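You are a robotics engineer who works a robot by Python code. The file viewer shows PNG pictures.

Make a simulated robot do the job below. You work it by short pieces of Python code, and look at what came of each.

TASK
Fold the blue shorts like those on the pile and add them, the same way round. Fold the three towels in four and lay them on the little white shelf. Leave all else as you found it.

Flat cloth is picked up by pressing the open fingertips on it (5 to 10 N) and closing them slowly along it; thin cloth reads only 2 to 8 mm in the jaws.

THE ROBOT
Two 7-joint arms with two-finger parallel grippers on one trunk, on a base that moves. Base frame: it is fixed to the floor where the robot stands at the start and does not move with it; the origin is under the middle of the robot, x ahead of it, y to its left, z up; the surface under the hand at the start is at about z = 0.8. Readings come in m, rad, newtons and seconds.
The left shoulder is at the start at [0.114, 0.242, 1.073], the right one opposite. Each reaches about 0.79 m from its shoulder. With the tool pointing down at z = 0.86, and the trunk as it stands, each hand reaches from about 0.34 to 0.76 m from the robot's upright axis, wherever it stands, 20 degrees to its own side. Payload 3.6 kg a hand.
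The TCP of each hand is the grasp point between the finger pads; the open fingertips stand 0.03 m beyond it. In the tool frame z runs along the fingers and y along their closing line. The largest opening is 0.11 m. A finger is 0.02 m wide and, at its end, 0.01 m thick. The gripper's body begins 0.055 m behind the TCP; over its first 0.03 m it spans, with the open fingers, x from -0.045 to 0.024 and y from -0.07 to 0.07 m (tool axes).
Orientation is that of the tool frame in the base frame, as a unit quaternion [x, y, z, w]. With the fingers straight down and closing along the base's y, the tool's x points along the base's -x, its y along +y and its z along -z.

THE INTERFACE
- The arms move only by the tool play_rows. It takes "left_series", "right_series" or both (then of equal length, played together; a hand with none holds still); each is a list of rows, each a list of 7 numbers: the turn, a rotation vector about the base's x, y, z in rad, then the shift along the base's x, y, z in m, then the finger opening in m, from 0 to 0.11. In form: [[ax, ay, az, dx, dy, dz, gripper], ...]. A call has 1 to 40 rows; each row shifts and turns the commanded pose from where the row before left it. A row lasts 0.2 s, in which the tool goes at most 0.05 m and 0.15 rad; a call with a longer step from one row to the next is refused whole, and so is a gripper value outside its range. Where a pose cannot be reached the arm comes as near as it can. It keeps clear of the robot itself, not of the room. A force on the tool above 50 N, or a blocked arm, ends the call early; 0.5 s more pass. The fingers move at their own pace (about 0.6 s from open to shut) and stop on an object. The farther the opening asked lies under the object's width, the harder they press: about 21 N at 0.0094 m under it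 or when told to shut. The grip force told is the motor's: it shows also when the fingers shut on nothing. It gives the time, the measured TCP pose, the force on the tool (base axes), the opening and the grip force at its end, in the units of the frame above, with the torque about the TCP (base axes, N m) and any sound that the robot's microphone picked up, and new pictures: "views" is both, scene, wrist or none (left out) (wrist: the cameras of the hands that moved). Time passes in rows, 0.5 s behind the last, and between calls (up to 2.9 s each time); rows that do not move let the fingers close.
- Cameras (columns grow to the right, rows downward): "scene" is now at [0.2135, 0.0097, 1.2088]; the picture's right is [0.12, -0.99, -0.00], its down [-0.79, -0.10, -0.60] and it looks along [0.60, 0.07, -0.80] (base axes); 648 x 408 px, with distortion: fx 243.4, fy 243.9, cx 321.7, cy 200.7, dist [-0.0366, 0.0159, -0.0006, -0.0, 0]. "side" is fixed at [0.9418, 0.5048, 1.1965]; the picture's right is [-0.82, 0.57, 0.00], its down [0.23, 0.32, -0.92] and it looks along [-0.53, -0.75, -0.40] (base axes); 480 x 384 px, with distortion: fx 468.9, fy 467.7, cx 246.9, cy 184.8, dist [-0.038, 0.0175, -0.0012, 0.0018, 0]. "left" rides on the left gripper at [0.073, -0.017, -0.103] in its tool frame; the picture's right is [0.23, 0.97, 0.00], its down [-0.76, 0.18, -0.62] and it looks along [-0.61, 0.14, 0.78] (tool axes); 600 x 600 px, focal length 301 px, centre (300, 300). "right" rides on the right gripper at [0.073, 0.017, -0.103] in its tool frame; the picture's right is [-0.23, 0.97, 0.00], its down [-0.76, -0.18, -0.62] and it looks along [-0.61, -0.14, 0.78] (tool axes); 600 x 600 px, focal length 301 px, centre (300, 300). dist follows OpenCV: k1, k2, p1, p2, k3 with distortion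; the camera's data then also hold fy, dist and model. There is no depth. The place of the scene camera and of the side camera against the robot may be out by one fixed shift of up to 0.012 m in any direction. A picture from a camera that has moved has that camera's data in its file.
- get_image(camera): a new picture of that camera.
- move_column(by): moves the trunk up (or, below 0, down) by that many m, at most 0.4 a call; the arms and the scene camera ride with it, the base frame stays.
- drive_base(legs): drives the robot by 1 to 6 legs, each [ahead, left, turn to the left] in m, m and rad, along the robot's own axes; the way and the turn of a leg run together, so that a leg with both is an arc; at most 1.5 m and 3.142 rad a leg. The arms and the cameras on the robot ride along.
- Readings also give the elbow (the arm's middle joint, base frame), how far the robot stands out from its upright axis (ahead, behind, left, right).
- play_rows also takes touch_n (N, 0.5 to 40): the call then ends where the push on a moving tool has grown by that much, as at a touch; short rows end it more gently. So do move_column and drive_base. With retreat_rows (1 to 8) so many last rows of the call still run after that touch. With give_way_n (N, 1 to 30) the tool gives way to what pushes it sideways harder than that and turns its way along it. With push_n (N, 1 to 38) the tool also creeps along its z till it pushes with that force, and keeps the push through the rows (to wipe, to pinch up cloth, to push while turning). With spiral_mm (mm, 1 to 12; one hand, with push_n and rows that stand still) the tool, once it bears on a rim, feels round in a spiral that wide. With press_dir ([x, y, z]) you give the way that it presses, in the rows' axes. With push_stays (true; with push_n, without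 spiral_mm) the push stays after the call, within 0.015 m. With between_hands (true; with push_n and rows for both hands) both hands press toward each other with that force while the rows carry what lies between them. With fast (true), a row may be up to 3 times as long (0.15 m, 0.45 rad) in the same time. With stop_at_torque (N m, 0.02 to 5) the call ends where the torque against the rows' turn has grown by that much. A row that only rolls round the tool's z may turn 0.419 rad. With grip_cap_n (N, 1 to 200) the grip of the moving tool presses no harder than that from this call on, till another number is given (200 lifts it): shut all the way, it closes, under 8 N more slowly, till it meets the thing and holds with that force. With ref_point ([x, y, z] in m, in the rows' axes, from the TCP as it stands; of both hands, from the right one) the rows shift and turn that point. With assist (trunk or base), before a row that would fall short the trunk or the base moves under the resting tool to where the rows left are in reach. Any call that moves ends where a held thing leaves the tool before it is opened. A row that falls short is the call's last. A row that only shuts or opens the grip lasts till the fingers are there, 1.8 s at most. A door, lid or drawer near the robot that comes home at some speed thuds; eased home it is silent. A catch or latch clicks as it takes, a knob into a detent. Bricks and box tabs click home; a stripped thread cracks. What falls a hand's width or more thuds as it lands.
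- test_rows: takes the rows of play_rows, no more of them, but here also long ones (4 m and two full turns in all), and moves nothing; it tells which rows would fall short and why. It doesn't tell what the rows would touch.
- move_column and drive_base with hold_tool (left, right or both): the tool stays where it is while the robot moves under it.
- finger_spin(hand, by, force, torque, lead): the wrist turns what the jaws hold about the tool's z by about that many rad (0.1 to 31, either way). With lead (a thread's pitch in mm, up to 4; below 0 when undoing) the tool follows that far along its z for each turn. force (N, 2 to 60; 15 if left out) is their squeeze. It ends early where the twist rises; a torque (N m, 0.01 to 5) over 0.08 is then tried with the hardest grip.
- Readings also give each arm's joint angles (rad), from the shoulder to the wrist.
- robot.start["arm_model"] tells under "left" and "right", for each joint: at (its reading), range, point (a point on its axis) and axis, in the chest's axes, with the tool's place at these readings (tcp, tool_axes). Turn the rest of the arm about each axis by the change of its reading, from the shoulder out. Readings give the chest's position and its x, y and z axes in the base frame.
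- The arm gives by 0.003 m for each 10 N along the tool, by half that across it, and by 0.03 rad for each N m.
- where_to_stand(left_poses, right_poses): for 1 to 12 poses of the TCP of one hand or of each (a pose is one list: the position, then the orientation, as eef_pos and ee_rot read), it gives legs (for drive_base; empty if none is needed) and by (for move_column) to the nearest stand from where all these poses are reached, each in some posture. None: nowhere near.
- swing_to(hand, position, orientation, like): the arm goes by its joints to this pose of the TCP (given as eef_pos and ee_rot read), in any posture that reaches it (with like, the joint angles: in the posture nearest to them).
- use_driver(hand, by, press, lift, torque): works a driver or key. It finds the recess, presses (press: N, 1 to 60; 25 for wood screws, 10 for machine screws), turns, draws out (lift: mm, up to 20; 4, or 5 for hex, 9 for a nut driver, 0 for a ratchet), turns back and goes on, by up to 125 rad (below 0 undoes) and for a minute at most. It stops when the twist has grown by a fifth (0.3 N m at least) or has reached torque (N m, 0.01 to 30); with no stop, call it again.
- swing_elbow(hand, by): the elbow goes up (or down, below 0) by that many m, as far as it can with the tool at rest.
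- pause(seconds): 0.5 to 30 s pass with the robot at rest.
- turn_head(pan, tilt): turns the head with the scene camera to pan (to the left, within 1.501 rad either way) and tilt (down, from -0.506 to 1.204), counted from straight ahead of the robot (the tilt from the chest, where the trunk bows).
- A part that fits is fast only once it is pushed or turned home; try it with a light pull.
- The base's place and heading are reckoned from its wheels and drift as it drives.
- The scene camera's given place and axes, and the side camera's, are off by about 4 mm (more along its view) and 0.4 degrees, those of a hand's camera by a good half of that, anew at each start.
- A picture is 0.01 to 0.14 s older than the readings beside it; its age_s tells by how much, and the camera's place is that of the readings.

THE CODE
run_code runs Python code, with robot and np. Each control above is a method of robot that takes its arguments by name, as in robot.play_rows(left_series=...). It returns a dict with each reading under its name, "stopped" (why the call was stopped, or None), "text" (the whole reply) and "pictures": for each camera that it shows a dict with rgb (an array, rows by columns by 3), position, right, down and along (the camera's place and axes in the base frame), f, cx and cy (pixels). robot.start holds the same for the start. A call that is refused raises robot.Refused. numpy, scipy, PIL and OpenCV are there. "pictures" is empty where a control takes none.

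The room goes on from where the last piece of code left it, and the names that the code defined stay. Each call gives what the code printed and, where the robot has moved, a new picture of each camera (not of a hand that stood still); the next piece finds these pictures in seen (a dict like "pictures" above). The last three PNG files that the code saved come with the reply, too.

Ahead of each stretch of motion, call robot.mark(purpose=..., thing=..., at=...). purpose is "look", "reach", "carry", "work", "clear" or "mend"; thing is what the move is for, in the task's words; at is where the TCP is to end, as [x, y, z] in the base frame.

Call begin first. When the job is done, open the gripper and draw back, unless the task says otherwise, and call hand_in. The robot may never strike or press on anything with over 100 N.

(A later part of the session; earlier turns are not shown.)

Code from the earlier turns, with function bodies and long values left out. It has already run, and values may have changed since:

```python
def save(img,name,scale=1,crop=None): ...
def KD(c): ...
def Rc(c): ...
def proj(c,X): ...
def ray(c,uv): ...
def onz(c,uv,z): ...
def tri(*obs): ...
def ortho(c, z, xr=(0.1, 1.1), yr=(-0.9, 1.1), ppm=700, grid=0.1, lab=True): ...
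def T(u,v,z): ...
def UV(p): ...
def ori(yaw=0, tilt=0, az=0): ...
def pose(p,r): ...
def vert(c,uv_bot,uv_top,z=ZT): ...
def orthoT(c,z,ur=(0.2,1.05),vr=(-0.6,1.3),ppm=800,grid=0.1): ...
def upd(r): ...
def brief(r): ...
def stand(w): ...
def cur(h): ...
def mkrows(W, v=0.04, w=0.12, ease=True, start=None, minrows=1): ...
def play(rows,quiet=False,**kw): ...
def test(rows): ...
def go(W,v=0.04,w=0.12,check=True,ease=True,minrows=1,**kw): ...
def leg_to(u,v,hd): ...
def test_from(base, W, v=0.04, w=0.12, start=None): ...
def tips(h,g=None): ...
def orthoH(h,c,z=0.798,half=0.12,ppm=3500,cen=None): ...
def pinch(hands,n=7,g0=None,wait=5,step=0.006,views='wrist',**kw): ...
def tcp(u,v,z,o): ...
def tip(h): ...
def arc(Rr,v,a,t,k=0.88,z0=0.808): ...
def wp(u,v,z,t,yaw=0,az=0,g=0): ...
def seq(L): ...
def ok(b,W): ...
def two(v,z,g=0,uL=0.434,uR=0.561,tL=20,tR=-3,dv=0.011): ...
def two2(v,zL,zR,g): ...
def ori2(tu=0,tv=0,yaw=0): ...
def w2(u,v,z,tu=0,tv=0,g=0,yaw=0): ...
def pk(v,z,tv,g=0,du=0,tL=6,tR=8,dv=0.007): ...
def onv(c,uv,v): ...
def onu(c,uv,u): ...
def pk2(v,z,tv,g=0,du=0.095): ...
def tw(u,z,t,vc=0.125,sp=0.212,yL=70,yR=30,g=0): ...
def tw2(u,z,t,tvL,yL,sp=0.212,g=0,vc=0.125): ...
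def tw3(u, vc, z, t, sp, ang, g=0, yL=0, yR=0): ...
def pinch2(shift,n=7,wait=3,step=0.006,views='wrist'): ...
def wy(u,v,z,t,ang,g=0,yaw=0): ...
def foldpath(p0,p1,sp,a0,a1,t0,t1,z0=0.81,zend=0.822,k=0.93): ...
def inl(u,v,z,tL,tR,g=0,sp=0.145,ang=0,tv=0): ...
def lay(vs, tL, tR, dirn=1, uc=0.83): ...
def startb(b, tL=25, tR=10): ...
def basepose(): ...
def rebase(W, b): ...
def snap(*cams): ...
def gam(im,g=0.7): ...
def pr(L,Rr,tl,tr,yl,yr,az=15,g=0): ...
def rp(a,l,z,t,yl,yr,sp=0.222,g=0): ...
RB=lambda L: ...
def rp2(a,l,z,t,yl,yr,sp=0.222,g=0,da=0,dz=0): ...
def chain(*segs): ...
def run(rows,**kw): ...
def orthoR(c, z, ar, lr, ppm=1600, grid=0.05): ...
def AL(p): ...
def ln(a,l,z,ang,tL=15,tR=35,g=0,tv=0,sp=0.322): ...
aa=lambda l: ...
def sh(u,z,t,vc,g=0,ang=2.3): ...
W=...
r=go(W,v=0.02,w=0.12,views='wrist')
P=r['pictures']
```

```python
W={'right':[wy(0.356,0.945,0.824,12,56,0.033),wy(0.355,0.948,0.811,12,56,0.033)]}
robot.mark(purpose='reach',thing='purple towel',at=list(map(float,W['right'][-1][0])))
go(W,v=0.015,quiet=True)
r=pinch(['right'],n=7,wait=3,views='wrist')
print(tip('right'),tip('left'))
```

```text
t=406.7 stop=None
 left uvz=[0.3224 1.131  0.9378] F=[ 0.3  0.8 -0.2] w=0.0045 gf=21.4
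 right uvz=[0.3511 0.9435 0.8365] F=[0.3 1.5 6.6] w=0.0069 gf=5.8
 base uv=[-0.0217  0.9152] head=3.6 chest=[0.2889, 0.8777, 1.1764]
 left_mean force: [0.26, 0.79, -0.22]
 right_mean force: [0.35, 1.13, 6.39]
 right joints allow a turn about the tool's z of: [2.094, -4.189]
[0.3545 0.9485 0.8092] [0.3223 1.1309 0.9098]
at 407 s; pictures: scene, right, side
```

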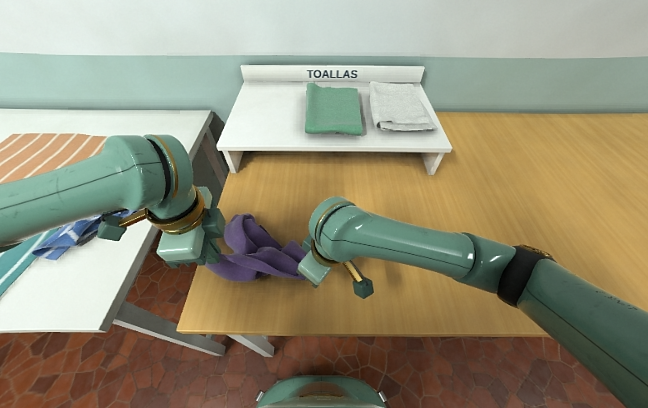

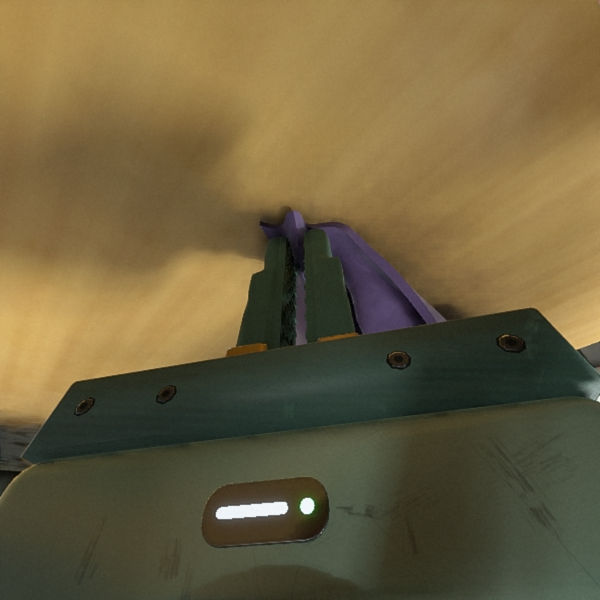

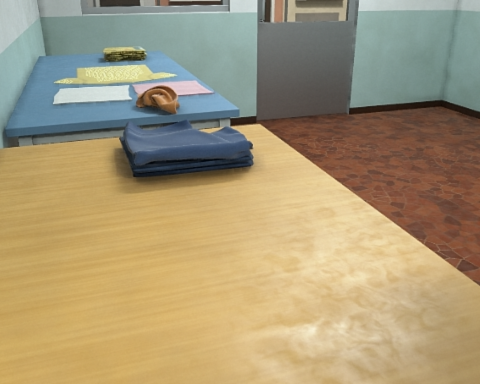

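```python
W=seq([pr((0.325,1.128,0.925),(0.357,0.94,0.85),2,13,-80,50,az=10),pr((0.37,1.11,1.0),(0.39,0.905,0.99),14,18,-80,25,az=5),pr((0.44,1.07,1.14),(0.455,0.862,1.145),30,30,-80,10,az=4),pr((0.49,1.04,1.275),(0.504,0.832,1.285),45,45,-78,6,az=4)])
W['right'][0]=wy(0.357,0.94,0.85,12,52,0)
print(test(mkrows(W,0.035,0.13))[:300])
robot.mark(purpose='work',thing='purple towel: open out',at=list(map(float,W['left'][-1][0])))
r=go(W,v=0.03,w=0.12,views='both')
```

```text
every row is in reach
t=411.0 stop=None
 left uvz=[0.4701 1.0375 1.295 ] F=[ 0.5  0.9 -0.4] w=0.0043 gf=20.9
 right uvz=[0.4844 0.8305 1.3014] F=[ 0.5 -0.2 -0.3] w=0.0057 gf=3.2
 base uv=[-0.0217  0.9152] head=3.6 chest=[0.2887, 0.8773, 1.1773]
 left joints allow a turn about the tool's z of: [4.014, -2.793]
 right joints allow a turn about the tool's z of: [1.396, -5.411]
at 412 s; pictures: scene, right, left, side
```

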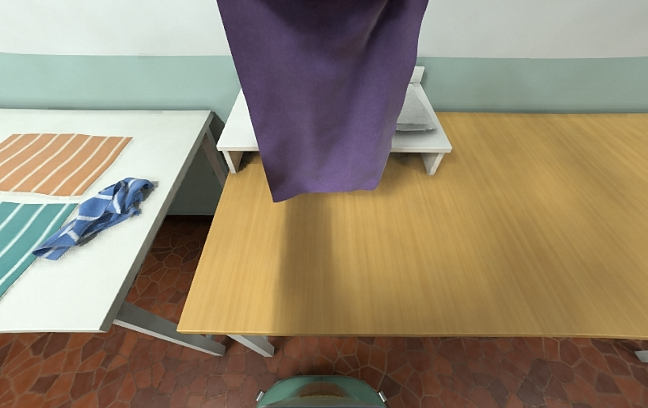

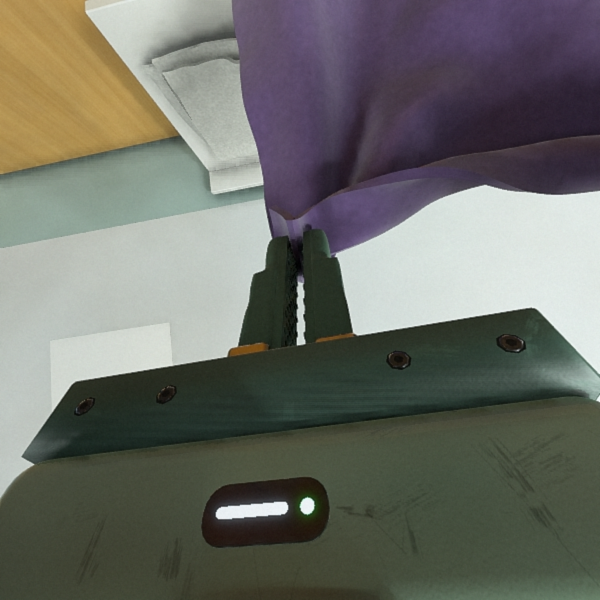

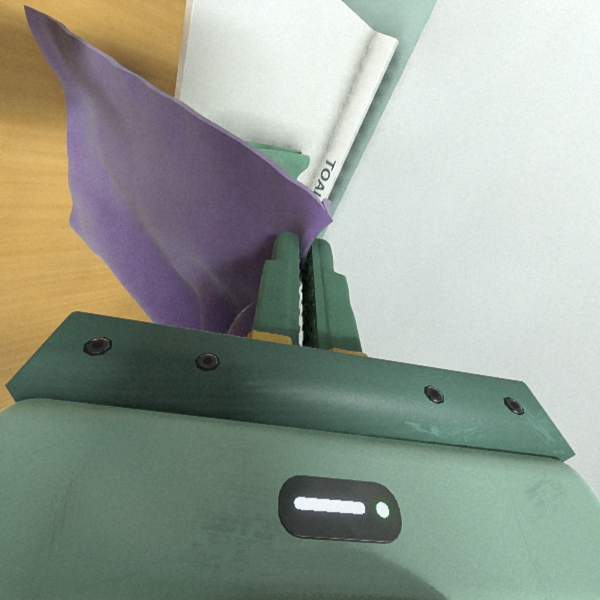

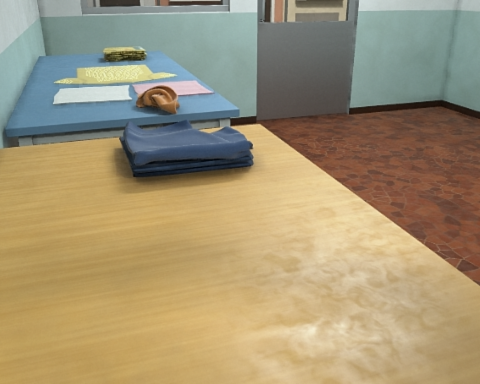

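```python
Q=snap('scene','left','right')
save(np.hstack([gam(Q['right']['rgb'],0.55)[80:330,220:600],gam(Q['left']['rgb'],0.55)[150:400,100:480]]),'w.png',2)
for a,b in [((275,201),(25,7)),((377,189),(70,220))]:
    X,e=tri((Q['scene'],a),(Q['left'],b)); print(np.round(UV(X),3),np.round(e,4))
save(np.hstack([gam(Q['scene']['rgb'],0.6)[0:230,190:450],gam(Q['left']['rgb'],0.6)[0:230,0:260]]),'s.png',3)
```

```text
[0.473 1.051 0.892] [0.0004 0.0004]
[0.507 0.829 0.904] [0.0035 0.0035]
at 416 s; pictures: w.png, s.png
```

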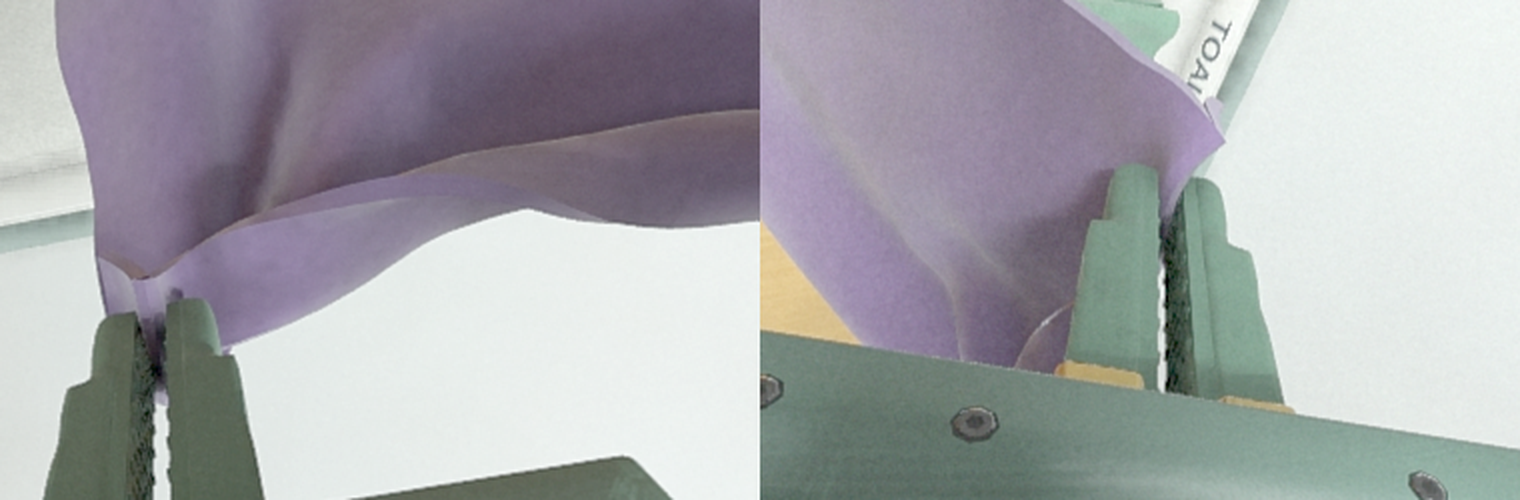

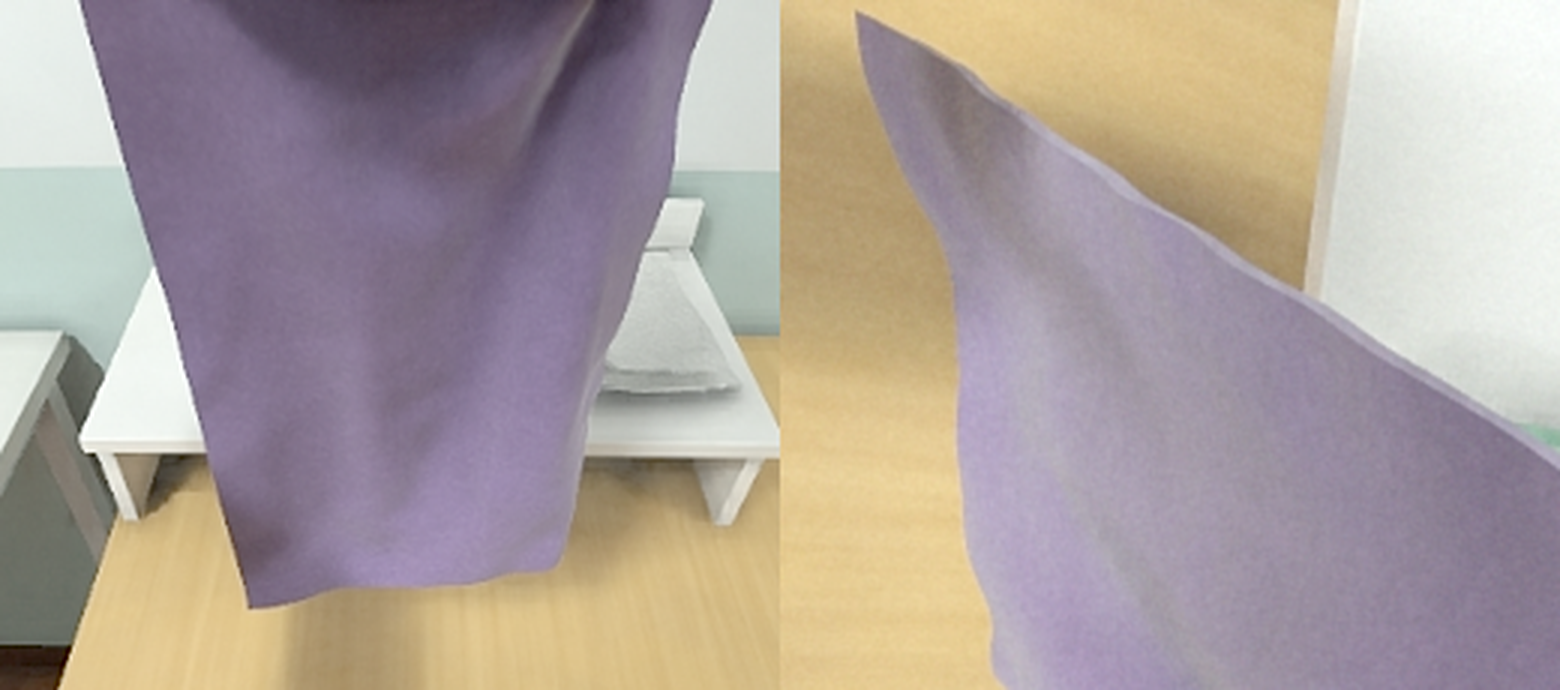

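```python
robot.mark(purpose='carry',thing='purple towel',at=list(map(float,T(0.55,0.40,1.295))))
r=robot.drive_base(legs=[leg_to(0.045,0.31,3)]); upd(r); brief(r)
W1=RB([rp2(0.62,-0.025,1.275,52,-80,2,sp=0.212,dz=-0.008),rp2(0.755,-0.04,1.235,60,-80,2,sp=0.216,dz=-0.008)])
print(test(mkrows(W1,0.022)))
Q=snap('scene','side','right')
save(np.hstack([gam(Q['scene']['rgb'],0.6)[0:230,190:450],gam(Q['side']['rgb'],0.6)[0:384,200:480][::1][77:307]]),'s.png',3)
```

```text
t=419.9 stop=None
 left uvz=[0.5331 0.4221 1.2942] F=[ 0.3  0.6 -0.3] w=0.0043 gf=20.6
 right uvz=[0.5475 0.2144 1.3014] F=[ 0.9 -0.2 -0.4] w=0.0057 gf=3.8
 base uv=[0.0416 0.3014] head=3.5 chest=[0.1795, 0.2671, 1.1772]
every row is in reach
at 422 s; pictures: scene, right, left, side, s.png
```

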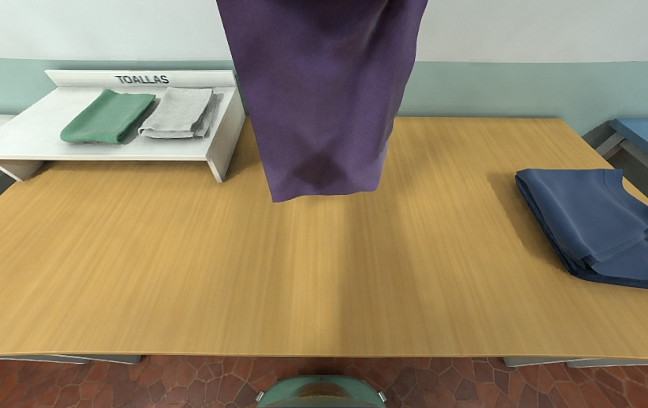

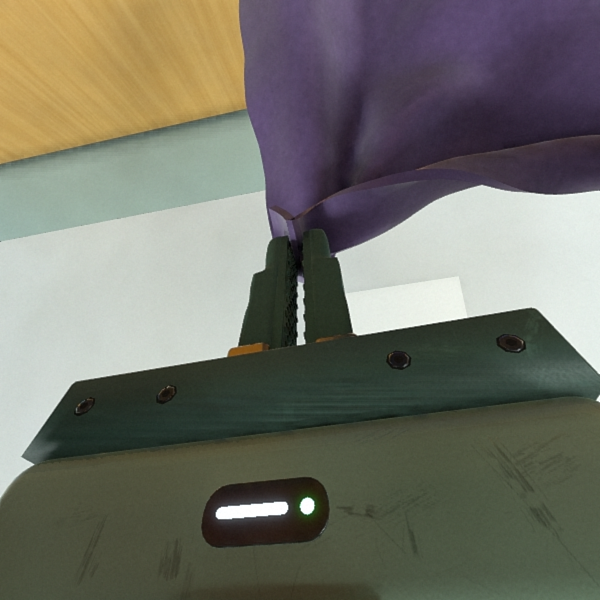

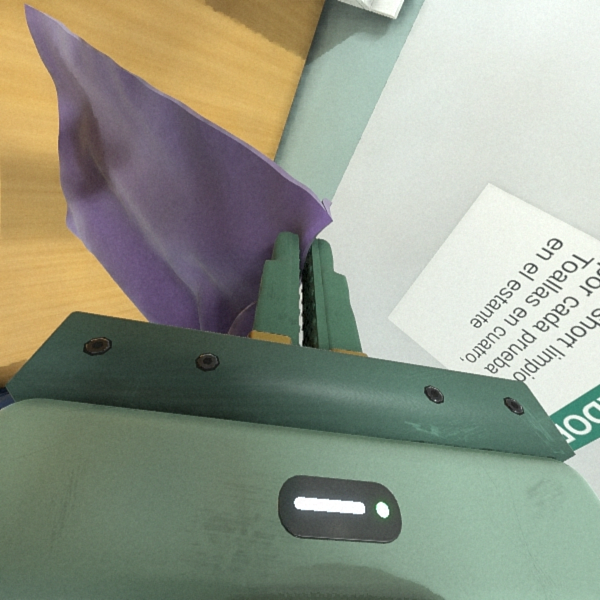

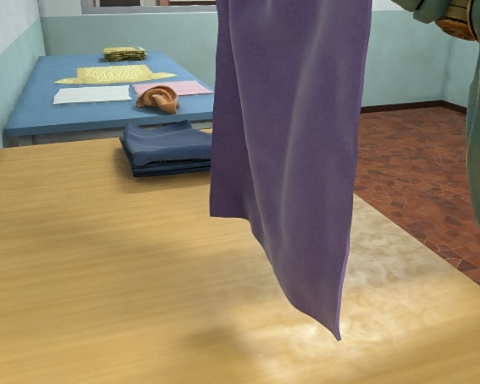

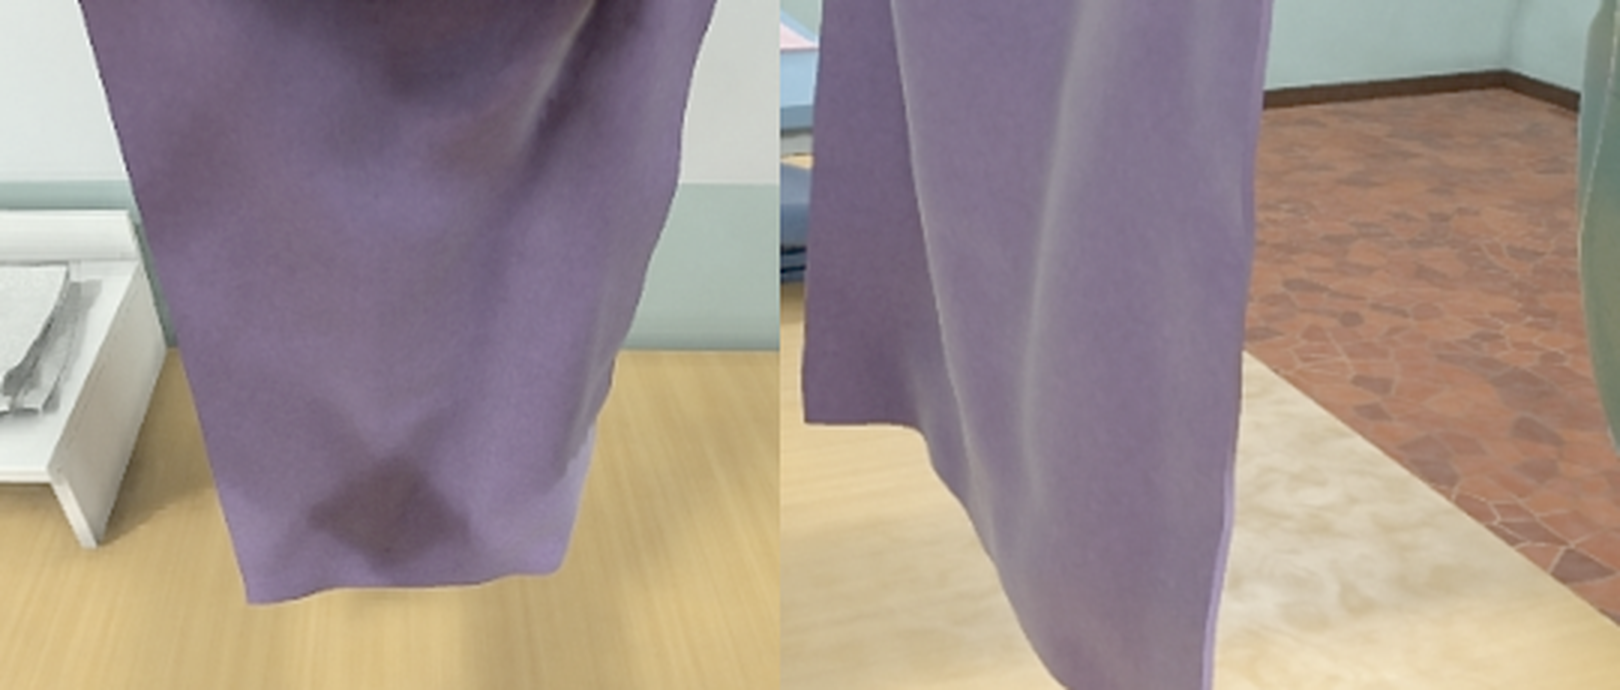

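```python
W1=RB([rp2(0.62,-0.025,1.275,52,-80,-12,sp=0.214,dz=-0.008),rp2(0.75,-0.04,1.235,58,-80,-28,sp=0.22,dz=-0.008)])
robot.mark(purpose='work',thing='purple towel: lay flat',at=list(map(float,W1['left'][-1][0])))
r=go(W1,v=0.022,w=0.1,views='both')
```

```text
t=425.9 stop=None
 left uvz=[0.7616 0.4144 1.2423] F=[ 0.3  0.4 -0.3] w=0.0043 gf=20.9
 right uvz=[0.7757 0.1962 1.2498] F=[ 0.7  0.  -0.4] w=0.0056 gf=3.2
 base uv=[0.0416 0.3014] head=3.5 chest=[0.1798, 0.2673, 1.177]
 left joints allow a turn about the tool's z of: [2.967, -3.665]
 right joints allow a turn about the tool's z of: [2.094, -4.712]
at 427 s; pictures: scene, right, left, side
```

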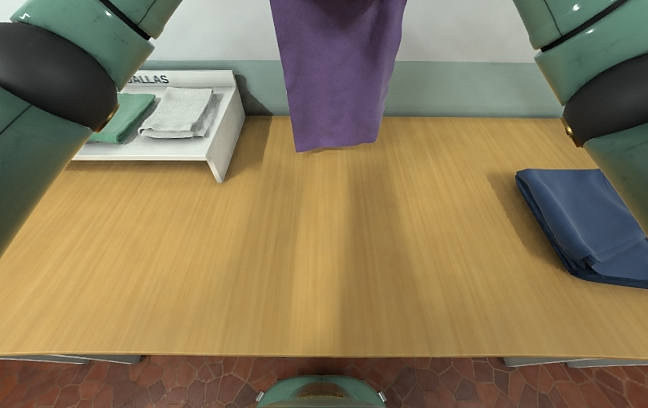

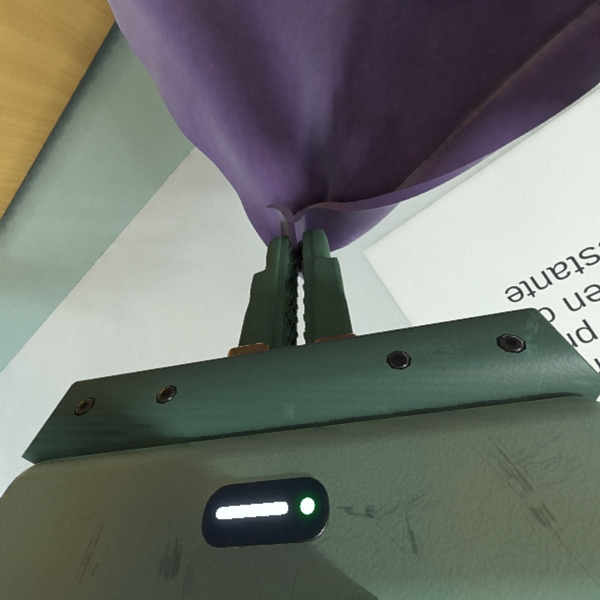

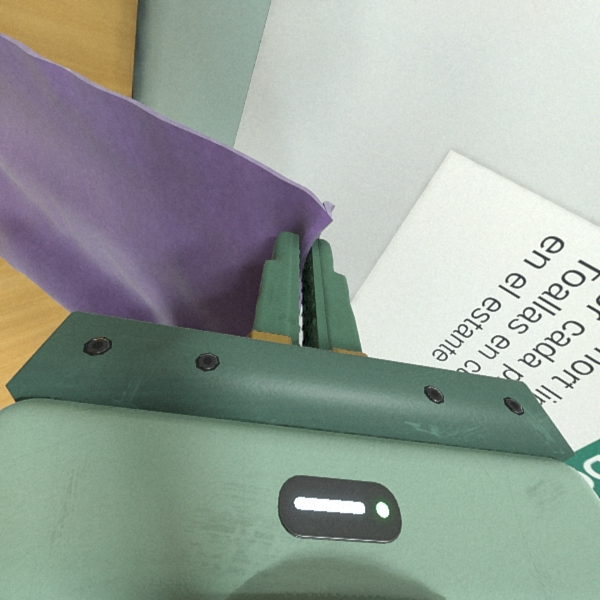

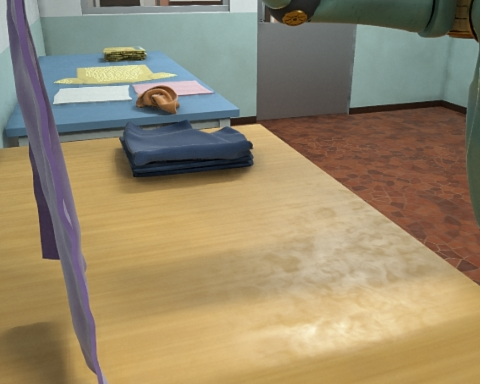

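```python
W2=RB([rp2(0.735,-0.04,1.18,56,-80,-28,sp=0.22,dz=-0.008),rp2(0.58,-0.045,1.03,44,-80,-24,sp=0.22,da=0.005,dz=-0.005)])
robot.mark(purpose='work',thing='purple towel: lay flat',at=list(map(float,W2['left'][-1][0])))
r=go(W2,v=0.028,w=0.12,views='scene')
```

```text
t=430.8 stop=None
 left uvz=[0.6017 0.4012 1.0449] F=[ 0.5  0.3 -0.2] w=0.0043 gf=20.6
 right uvz=[0.6103 0.18   1.0506] F=[ 1.1  0.  -0.5] w=0.0056 gf=3.3
 base uv=[0.0416 0.3014] head=3.5 chest=[0.1798, 0.2673, 1.1767]
 left joints allow a turn about the tool's z of: [3.665, -3.316]
 right joints allow a turn about the tool's z of: [1.745, -5.236]
at 431 s; pictures: scene, right, left, side
```

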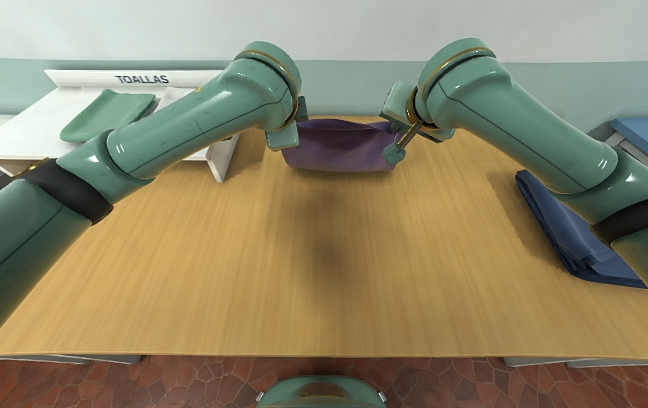

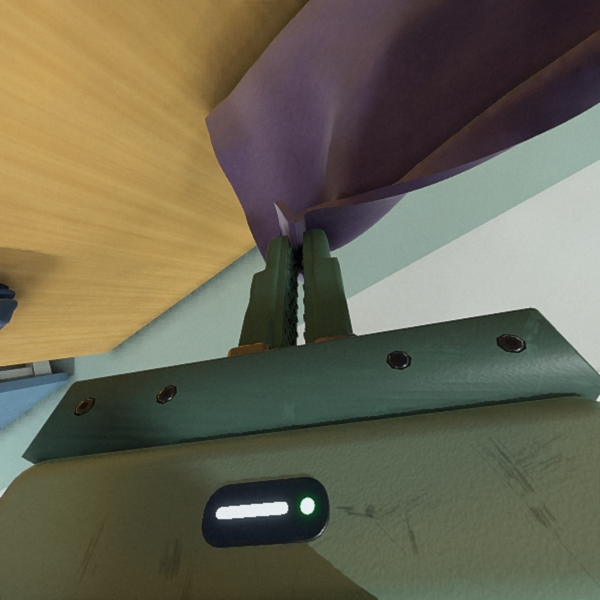

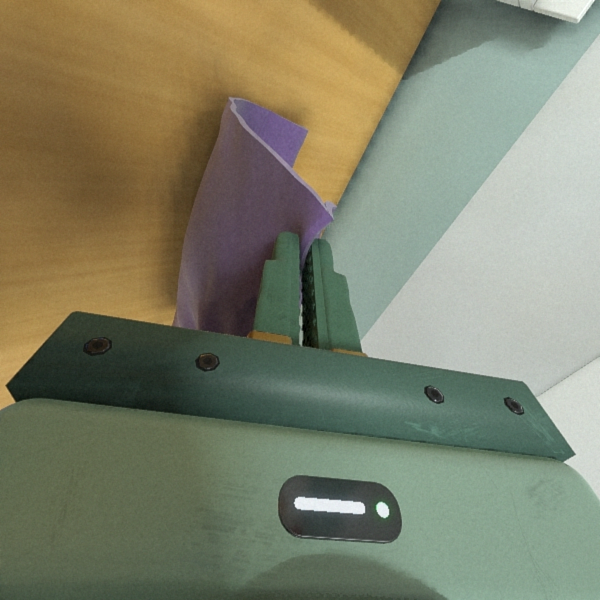

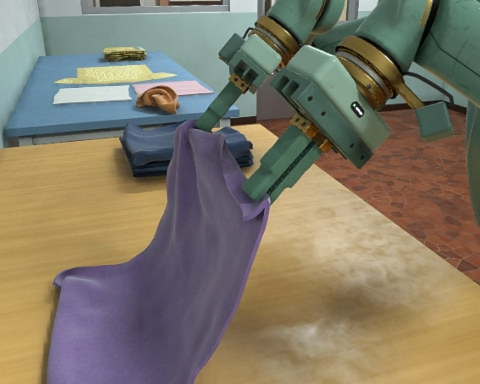

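```python
W2=RB([rp2(0.43,-0.045,0.882,28,-82,-12,sp=0.22,da=0.008),rp2(0.368,-0.045,0.828,18,-85,-5,sp=0.222,da=0.008)])
r=go(W2,v=0.028,w=0.12,views='both')
```

```text
t=434.9 stop=None
 left uvz=[0.4055 0.3901 0.8546] F=[ 0.9  0.4 -0.5] w=0.0043 gf=20.7
 right uvz=[0.4097 0.168  0.8547] F=[ 0.9 -0.3  0. ] w=0.0055 gf=3.3
 base uv=[0.0416 0.3014] head=3.5 chest=[0.1794, 0.2675, 1.1773]
 left joints allow a turn about the tool's z of: [3.84, -2.094]
 right joints allow a turn about the tool's z of: [1.571, -5.411]
at 435 s; pictures: scene, right, left, side
```

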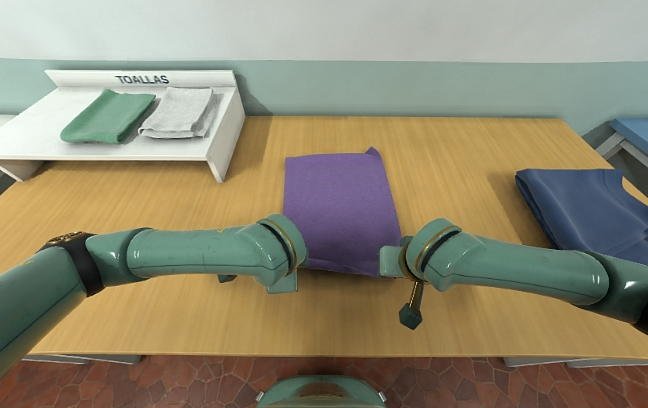

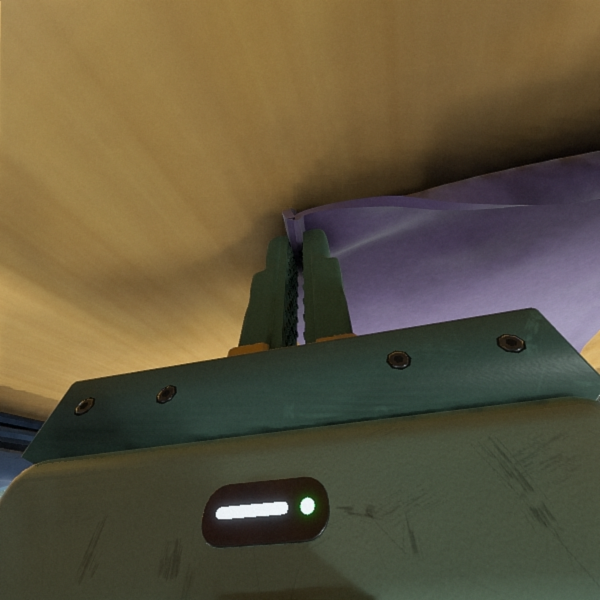

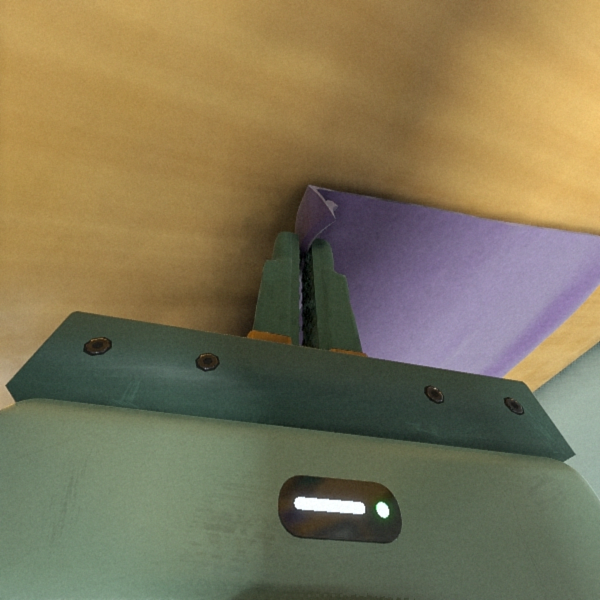

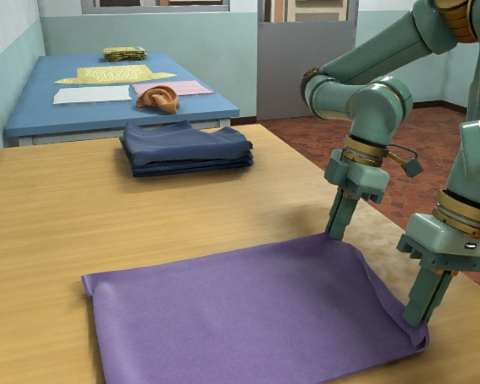

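```python
lL=-0.045+0.111; lR=-0.045-0.111
Wa=RB([{'left':wp(0.376,lL,0.828,14,-88,0,0.05),'right':wp(0.368,lR-0.006,0.828,18,-5,0,0.034)}])
Wb=RB([{'left':wp(0.37,lL,0.817,5,-90,0,0.05),'right':wp(0.366,lR-0.015,0.845,17,-5,0,0.036)},
       {'left':wp(0.335,lL,0.8135,0,-90,0,0.05),'right':wp(0.375,lR-0.04,0.875,17,-4,0,0.04)},
       {'left':wp(0.298,lL,0.8135,-3,-90,0,0.05),'right':wp(0.41,-0.23,0.90,17,-2,0,0.04)},
       {'left':wp(0.305,lL+0.01,0.85,-2,-85,0,0.05),'right':wp(0.45,-0.25,0.92,18,0,0,0.04)},
       {'left':wp(0.37,0.17,0.92,10,-30,0,0.04),'right':wp(0.52,-0.26,0.93,20,0,0,0.04)}])
robot.mark(purpose='clear',thing='purple towel',at=list(map(float,Wb['left'][-1][0])))
r=run(chain((Wa,dict(minrows=3)),(Wb,dict(v=0.025,w=0.13))),views='both')
Q=snap('scene','side')
save(gam(orthoR(Q['scene'],0.805,(0.28,0.85),(-0.28,0.22),1700)),'o.png')
```

```text
t=439.2 stop=None
 left uvz=[0.3951 0.493  0.9475] F=[ 0.   0.8 -0.3] w=0.0419 gf=0.1
 right uvz=[0.5662 0.0723 0.9565] F=[ 0.9 -0.1  0.2] w=0.0396 gf=0.1
 base uv=[0.0416 0.3014] head=3.5 chest=[0.1794, 0.2674, 1.1772]
 left joints allow a turn about the tool's z of: [5.061, -1.396]
 right joints allow a turn about the tool's z of: [1.396, -4.538]
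at 439 s; pictures: scene, right, left, side, o.png
```

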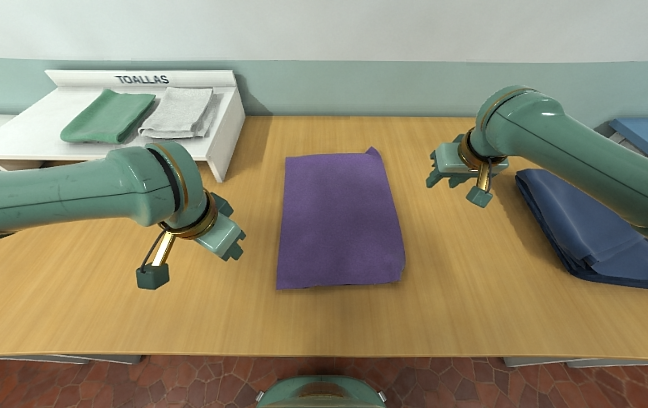

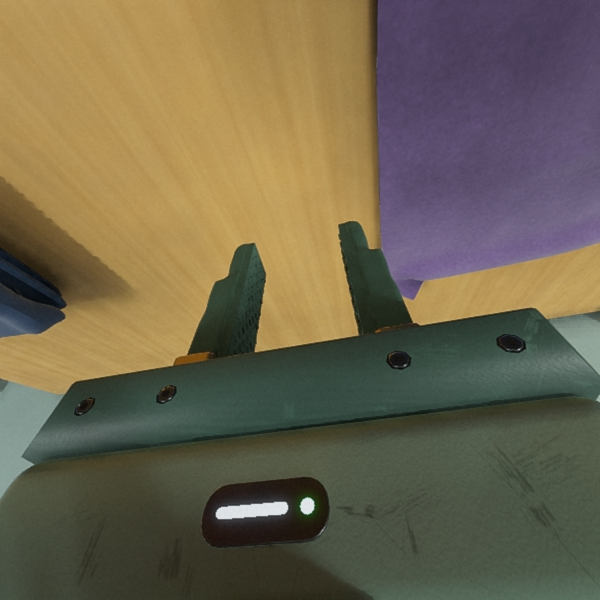

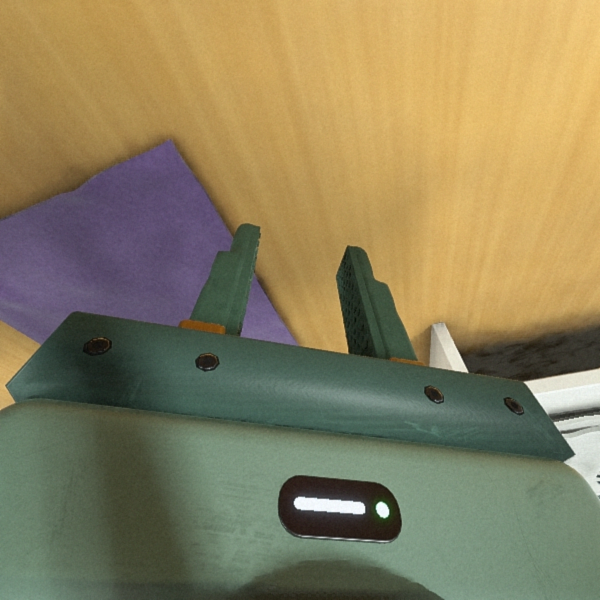

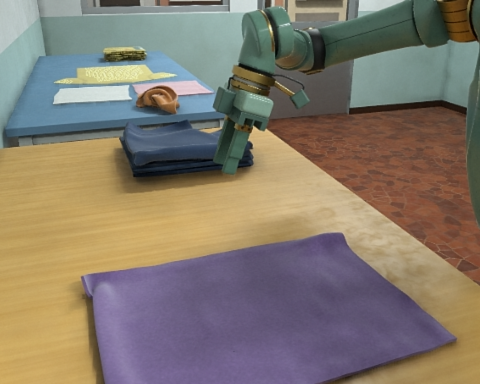

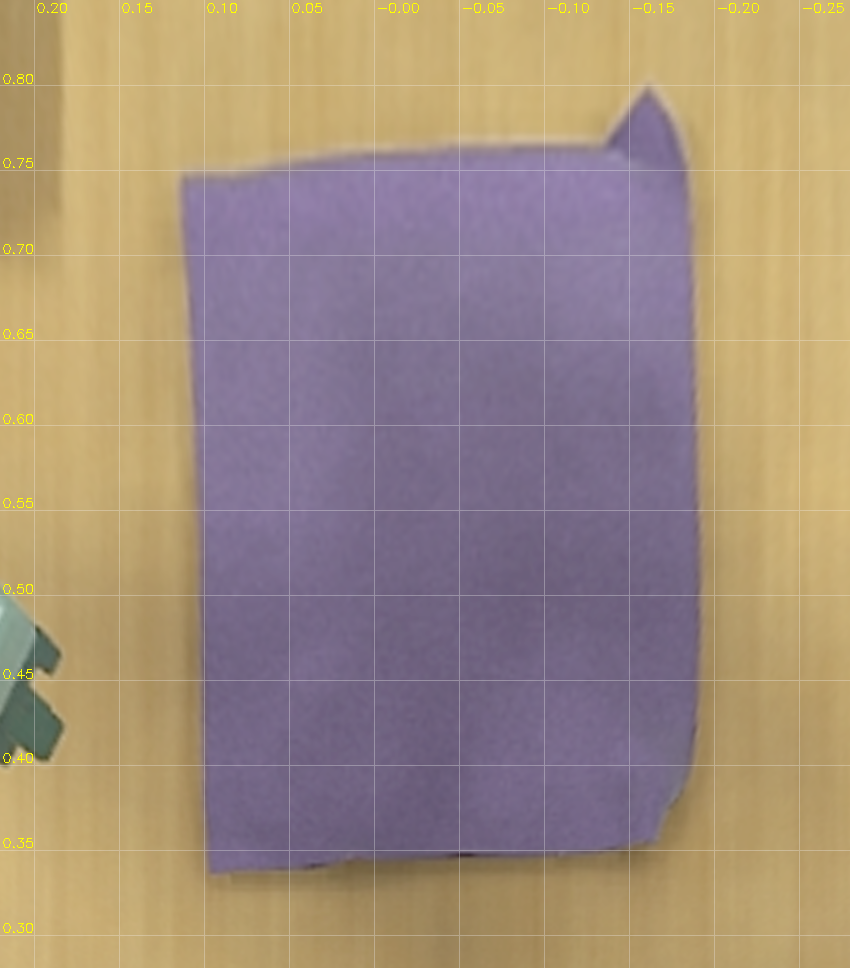

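```python
def rb1(h,L): return rebase({h:L},(0,0,0))[h]
A0,L0,an0=0.549,-0.0465,2.9
fin=ln(A0,L0,0.838,an0,g=0.04,sp=0.318)
Wr=[wp(0.66,-0.16,0.87,35,-15,-15,0.012),wp(0.715,-0.14,0.822,42,-25,-25,0.012),wp(0.735,-0.152,0.815,44,-25,-25,0.012),wp(0.78,-0.192,0.8145,47,-25,-25,0.012),wp(0.775,-0.185,0.85,46,-20,-20,0.02),wp(0.73,-0.09,0.865,40,-3,-3,0.04),fin['right']]
Wl=[wp(0.372,0.15,0.915,10,-27,0,0.04),wp(0.374,0.13,0.91,11,-23,0,0.04),wp(0.375,0.12,0.905,11,-21,0,0.04),wp(0.378,0.09,0.895,12,-16,0,0.04),wp(0.38,0.07,0.89,12,-13,0,0.04),wp(0.385,0.01,0.87,14,-4,0,0.04),fin['left']]
W={'left':rb1('left',Wl),'right':rb1('right',Wr)}
print(test(mkrows(W,0.03,0.13))[:300])
robot.mark(purpose='work',thing='purple towel: smooth the corner',at=list(map(float,W['right'][3][0])))
go({h:W[h][:5] for h in W},v=0.028,w=0.13,quiet=True)
robot.mark(purpose='reach',thing='purple towel',at=list(map(float,W['left'][-1][0])))
r=go({h:W[h][5:] for h in W},v=0.035,w=0.13,views='both'); P=r['pictures']
save(gam(np.hstack([orthoR(P['left'],0.805,(0.28,0.85),(-0.25,0.17),1500),orthoR(P['right'],0.805,(0.28,0.85),(-0.25,0.17),1500)])),'w.png')
print(AL(T(*tip('left'))),AL(T(*tip('right'))))
```

```text
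right hand would fall short: row 12 (row 12: the arm is stretched; short by 0.007 m and 0.0 rad; another posture of the arm reaches the last pose; with assist the robot looks for a place from which the rows are in reach)
NOT MOVED: right hand would fall short: row 13 (row 13: the arm is stretched; short by 0.01 m and 0.0 rad; another posture of the arm reaches the last pose; with assist the robot looks for a place from which the rows are in reach)
Traceback (most recent call last):
  File "code137", line 9, in <module>
    go({h:W[h][:5] for h in W},v=0.028,w=0.13,quiet=True)
    ~~^^^^^^^^^^^^^^^^^^^^^^^^^^^^^^^^^^^^^^^^^^^^^^^^^^^
  File "code9", line 62, in go
    if 'every row is in reach' not in t: print('NOT MOVED:',t); raise RuntimeError('reach')
                                                                ^^^^^^^^^^^^^^^^^^^^^^^^^^^
RuntimeError: reach
at 439 s; pictures: scene, side
```

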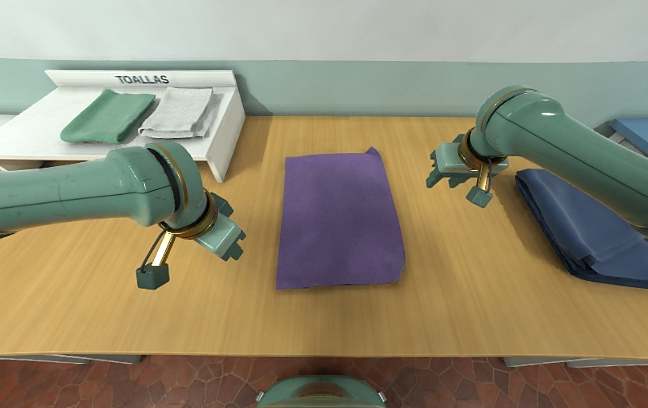

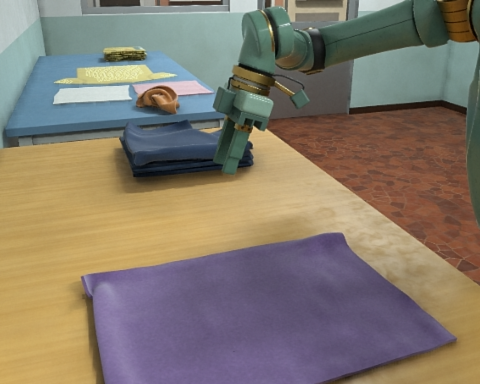

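```python
Wr=[wp(0.66,-0.15,0.87,33,-10,-8,0.012),wp(0.712,-0.138,0.822,40,-15,-10,0.012),wp(0.73,-0.152,0.815,42,-15,-10,0.012),wp(0.765,-0.19,0.8145,45,-15,-8,0.012),wp(0.755,-0.185,0.85,44,-12,-8,0.02),wp(0.725,-0.09,0.865,39,-2,-2,0.04),fin['right']]
W={'left':rb1('left',Wl),'right':rb1('right',Wr)}
print(test(mkrows(W,0.03,0.13))[:300])
robot.mark(purpose='work',thing='purple towel: smooth the corner',at=list(map(float,W['right'][3][0])))
go({h:W[h][:5] for h in W},v=0.028,w=0.13,quiet=True)
robot.mark(purpose='reach',thing='purple towel',at=list(map(float,W['left'][-1][0])))
r=go({h:W[h][5:] for h in W},v=0.035,w=0.13,views='both'); P=r['pictures']
save(gam(np.hstack([orthoR(P['left'],0.805,(0.28,0.85),(-0.25,0.17),1500),orthoR(P['right'],0.805,(0.28,0.85),(-0.25,0.17),1500)])),'w.png')
print(AL(T(*tip('left'))),AL(T(*tip('right'))))
```

```text
every row is in reach
t=444.8 stop=None
 left uvz=[0.4271 0.2691 0.8651] F=[ 0.7  1.1 -0.3] w=0.0419 gf=0.1
 right uvz=[0.7352 0.3038 0.8611] F=[ 0.9 -0.4 -0.1] w=0.0403 gf=0.1
 base uv=[0.0416 0.3014] head=3.5 chest=[0.1793, 0.2672, 1.178]
 left joints allow a turn about the tool's z of: [5.411, -0.524]
 right joints allow a turn about the tool's z of: [2.094, -4.363]
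[ 0.3902 -0.0551  0.8381] [ 0.7086 -0.0384  0.8382]
at 445 s; pictures: scene, right, left, side, w.png
```

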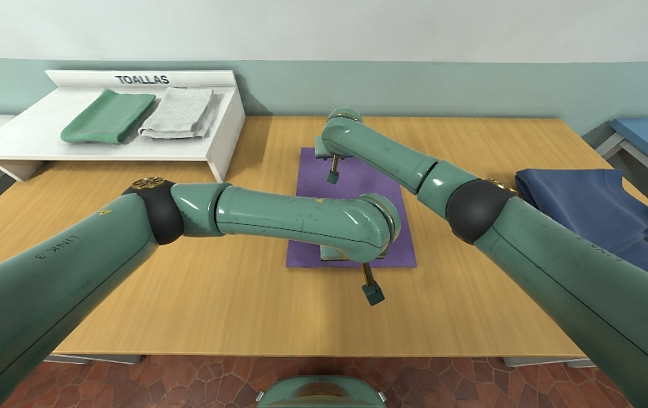

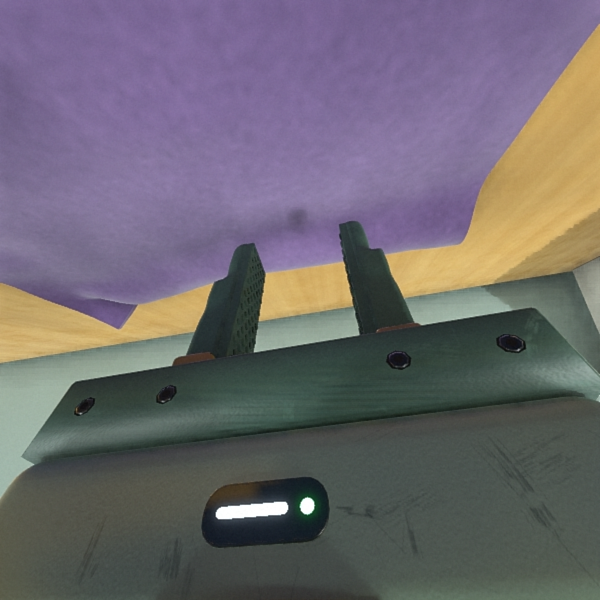

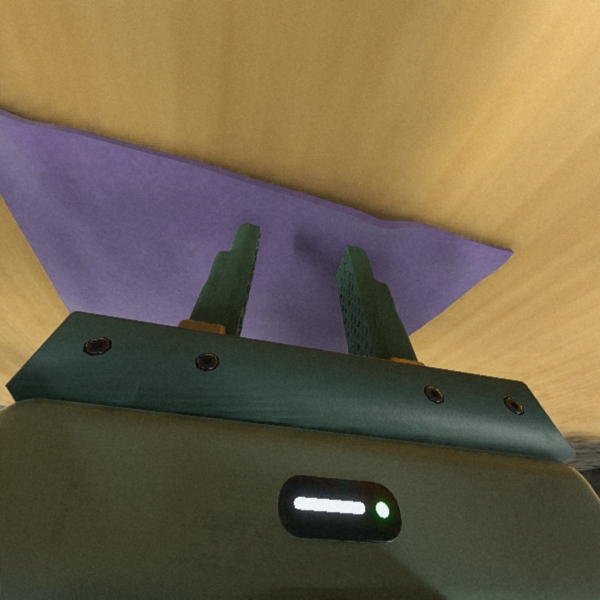

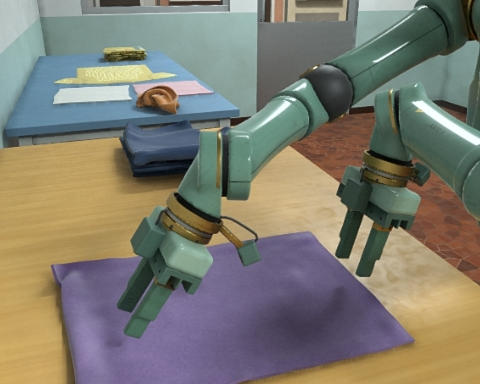

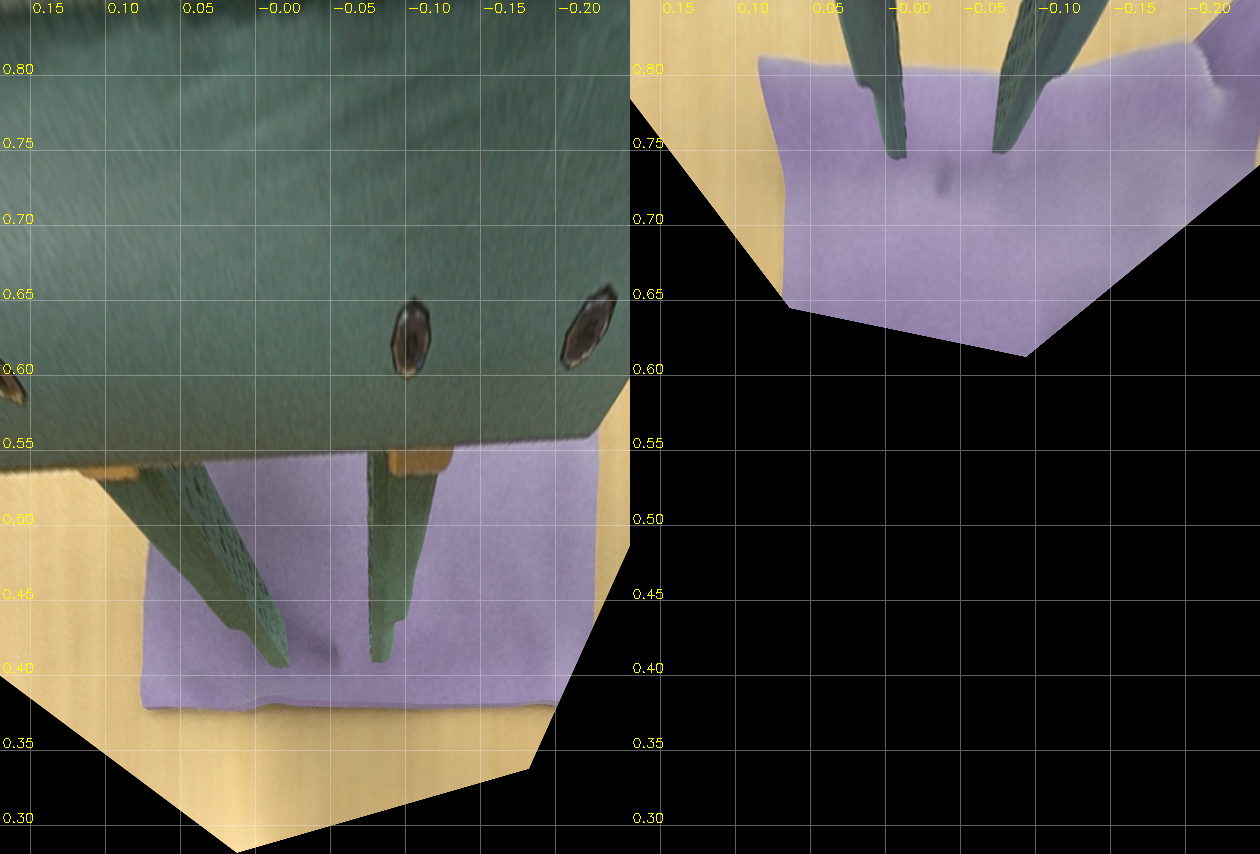

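```python
A0,L0,an0,SP=0.571,-0.079,-1.0,0.302
W=RB([ln(A0,L0,0.83,an0,g=0.04,sp=SP),ln(A0,L0,0.814,an0,g=0.04,sp=SP)])
ang,ae,l1,l2,tv,tR=(-6,0.53,-0.135,0.02,15,42); k=np.tan(np.radians(-ang)); aa=lambda l:ae-(l2-l)*k
Wup=RB([ln(A0,L0,0.83,an0,sp=SP),ln(A0-0.003,L0-0.002,0.93,an0,sp=SP),ln(0.545,-0.105,0.972,-3,13,37,sp=SP),ln(aa(l1),l1,0.972,ang,12,38,sp=SP)])
Wdn=RB([ln(aa(-0.125),-0.125,0.945,ang,12,38,sp=SP),ln(aa(-0.085),-0.085,0.92,ang,12,39,tv=-4,sp=SP),ln(aa(-0.02),-0.02,0.862,ang,12,41,tv=-10,sp=SP),ln(ae,l2,0.825,ang,12,tR,tv=-tv,sp=SP)])
Wout=RB([ln(ae-0.003,l2+0.015,0.84,ang,12,tR,0.035,tv=-tv,sp=SP),ln(ae-0.02,l2,0.885,ang,10,tR,0.04,tv=-tv/2,sp=SP)])
t=test(mkrows({h:W[h]+Wup[h]+Wdn[h]+Wout[h] for h in W},0.04,0.13)); print(t[:300])
assert 'every row' in t
robot.mark(purpose='reach',thing='purple towel',at=list(map(float,W['left'][-1][0])))
go(W,v=0.018,quiet=True)
r=pinch(['left','right'],n=7,wait=3,views='wrist')
print(AL(T(*tip('left'))),AL(T(*tip('right'))))
```

```text
every row is in reach
t=453.8 stop=None
 left uvz=[0.458  0.25   0.8368] F=[0.7 0.7 6.9] w=0.0078 gf=2.4
 right uvz=[0.7507 0.2631 0.8363] F=[-0.3 -1.   7.4] w=0.0076 gf=2.9
 base uv=[0.0416 0.3014] head=3.5 chest=[0.178, 0.2676, 1.1781]
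 left_mean force: [0.73, 1.33, 6.53]
 right_mean force: [0.41, -0.64, 6.73]
 left joints allow a turn about the tool's z of: [5.236, -1.047]
 right joints allow a turn about the tool's z of: [2.094, -4.363]
[ 0.4197 -0.0765  0.8097] [ 0.7214 -0.0811  0.8133]
at 454 s; pictures: scene, right, left, side
```

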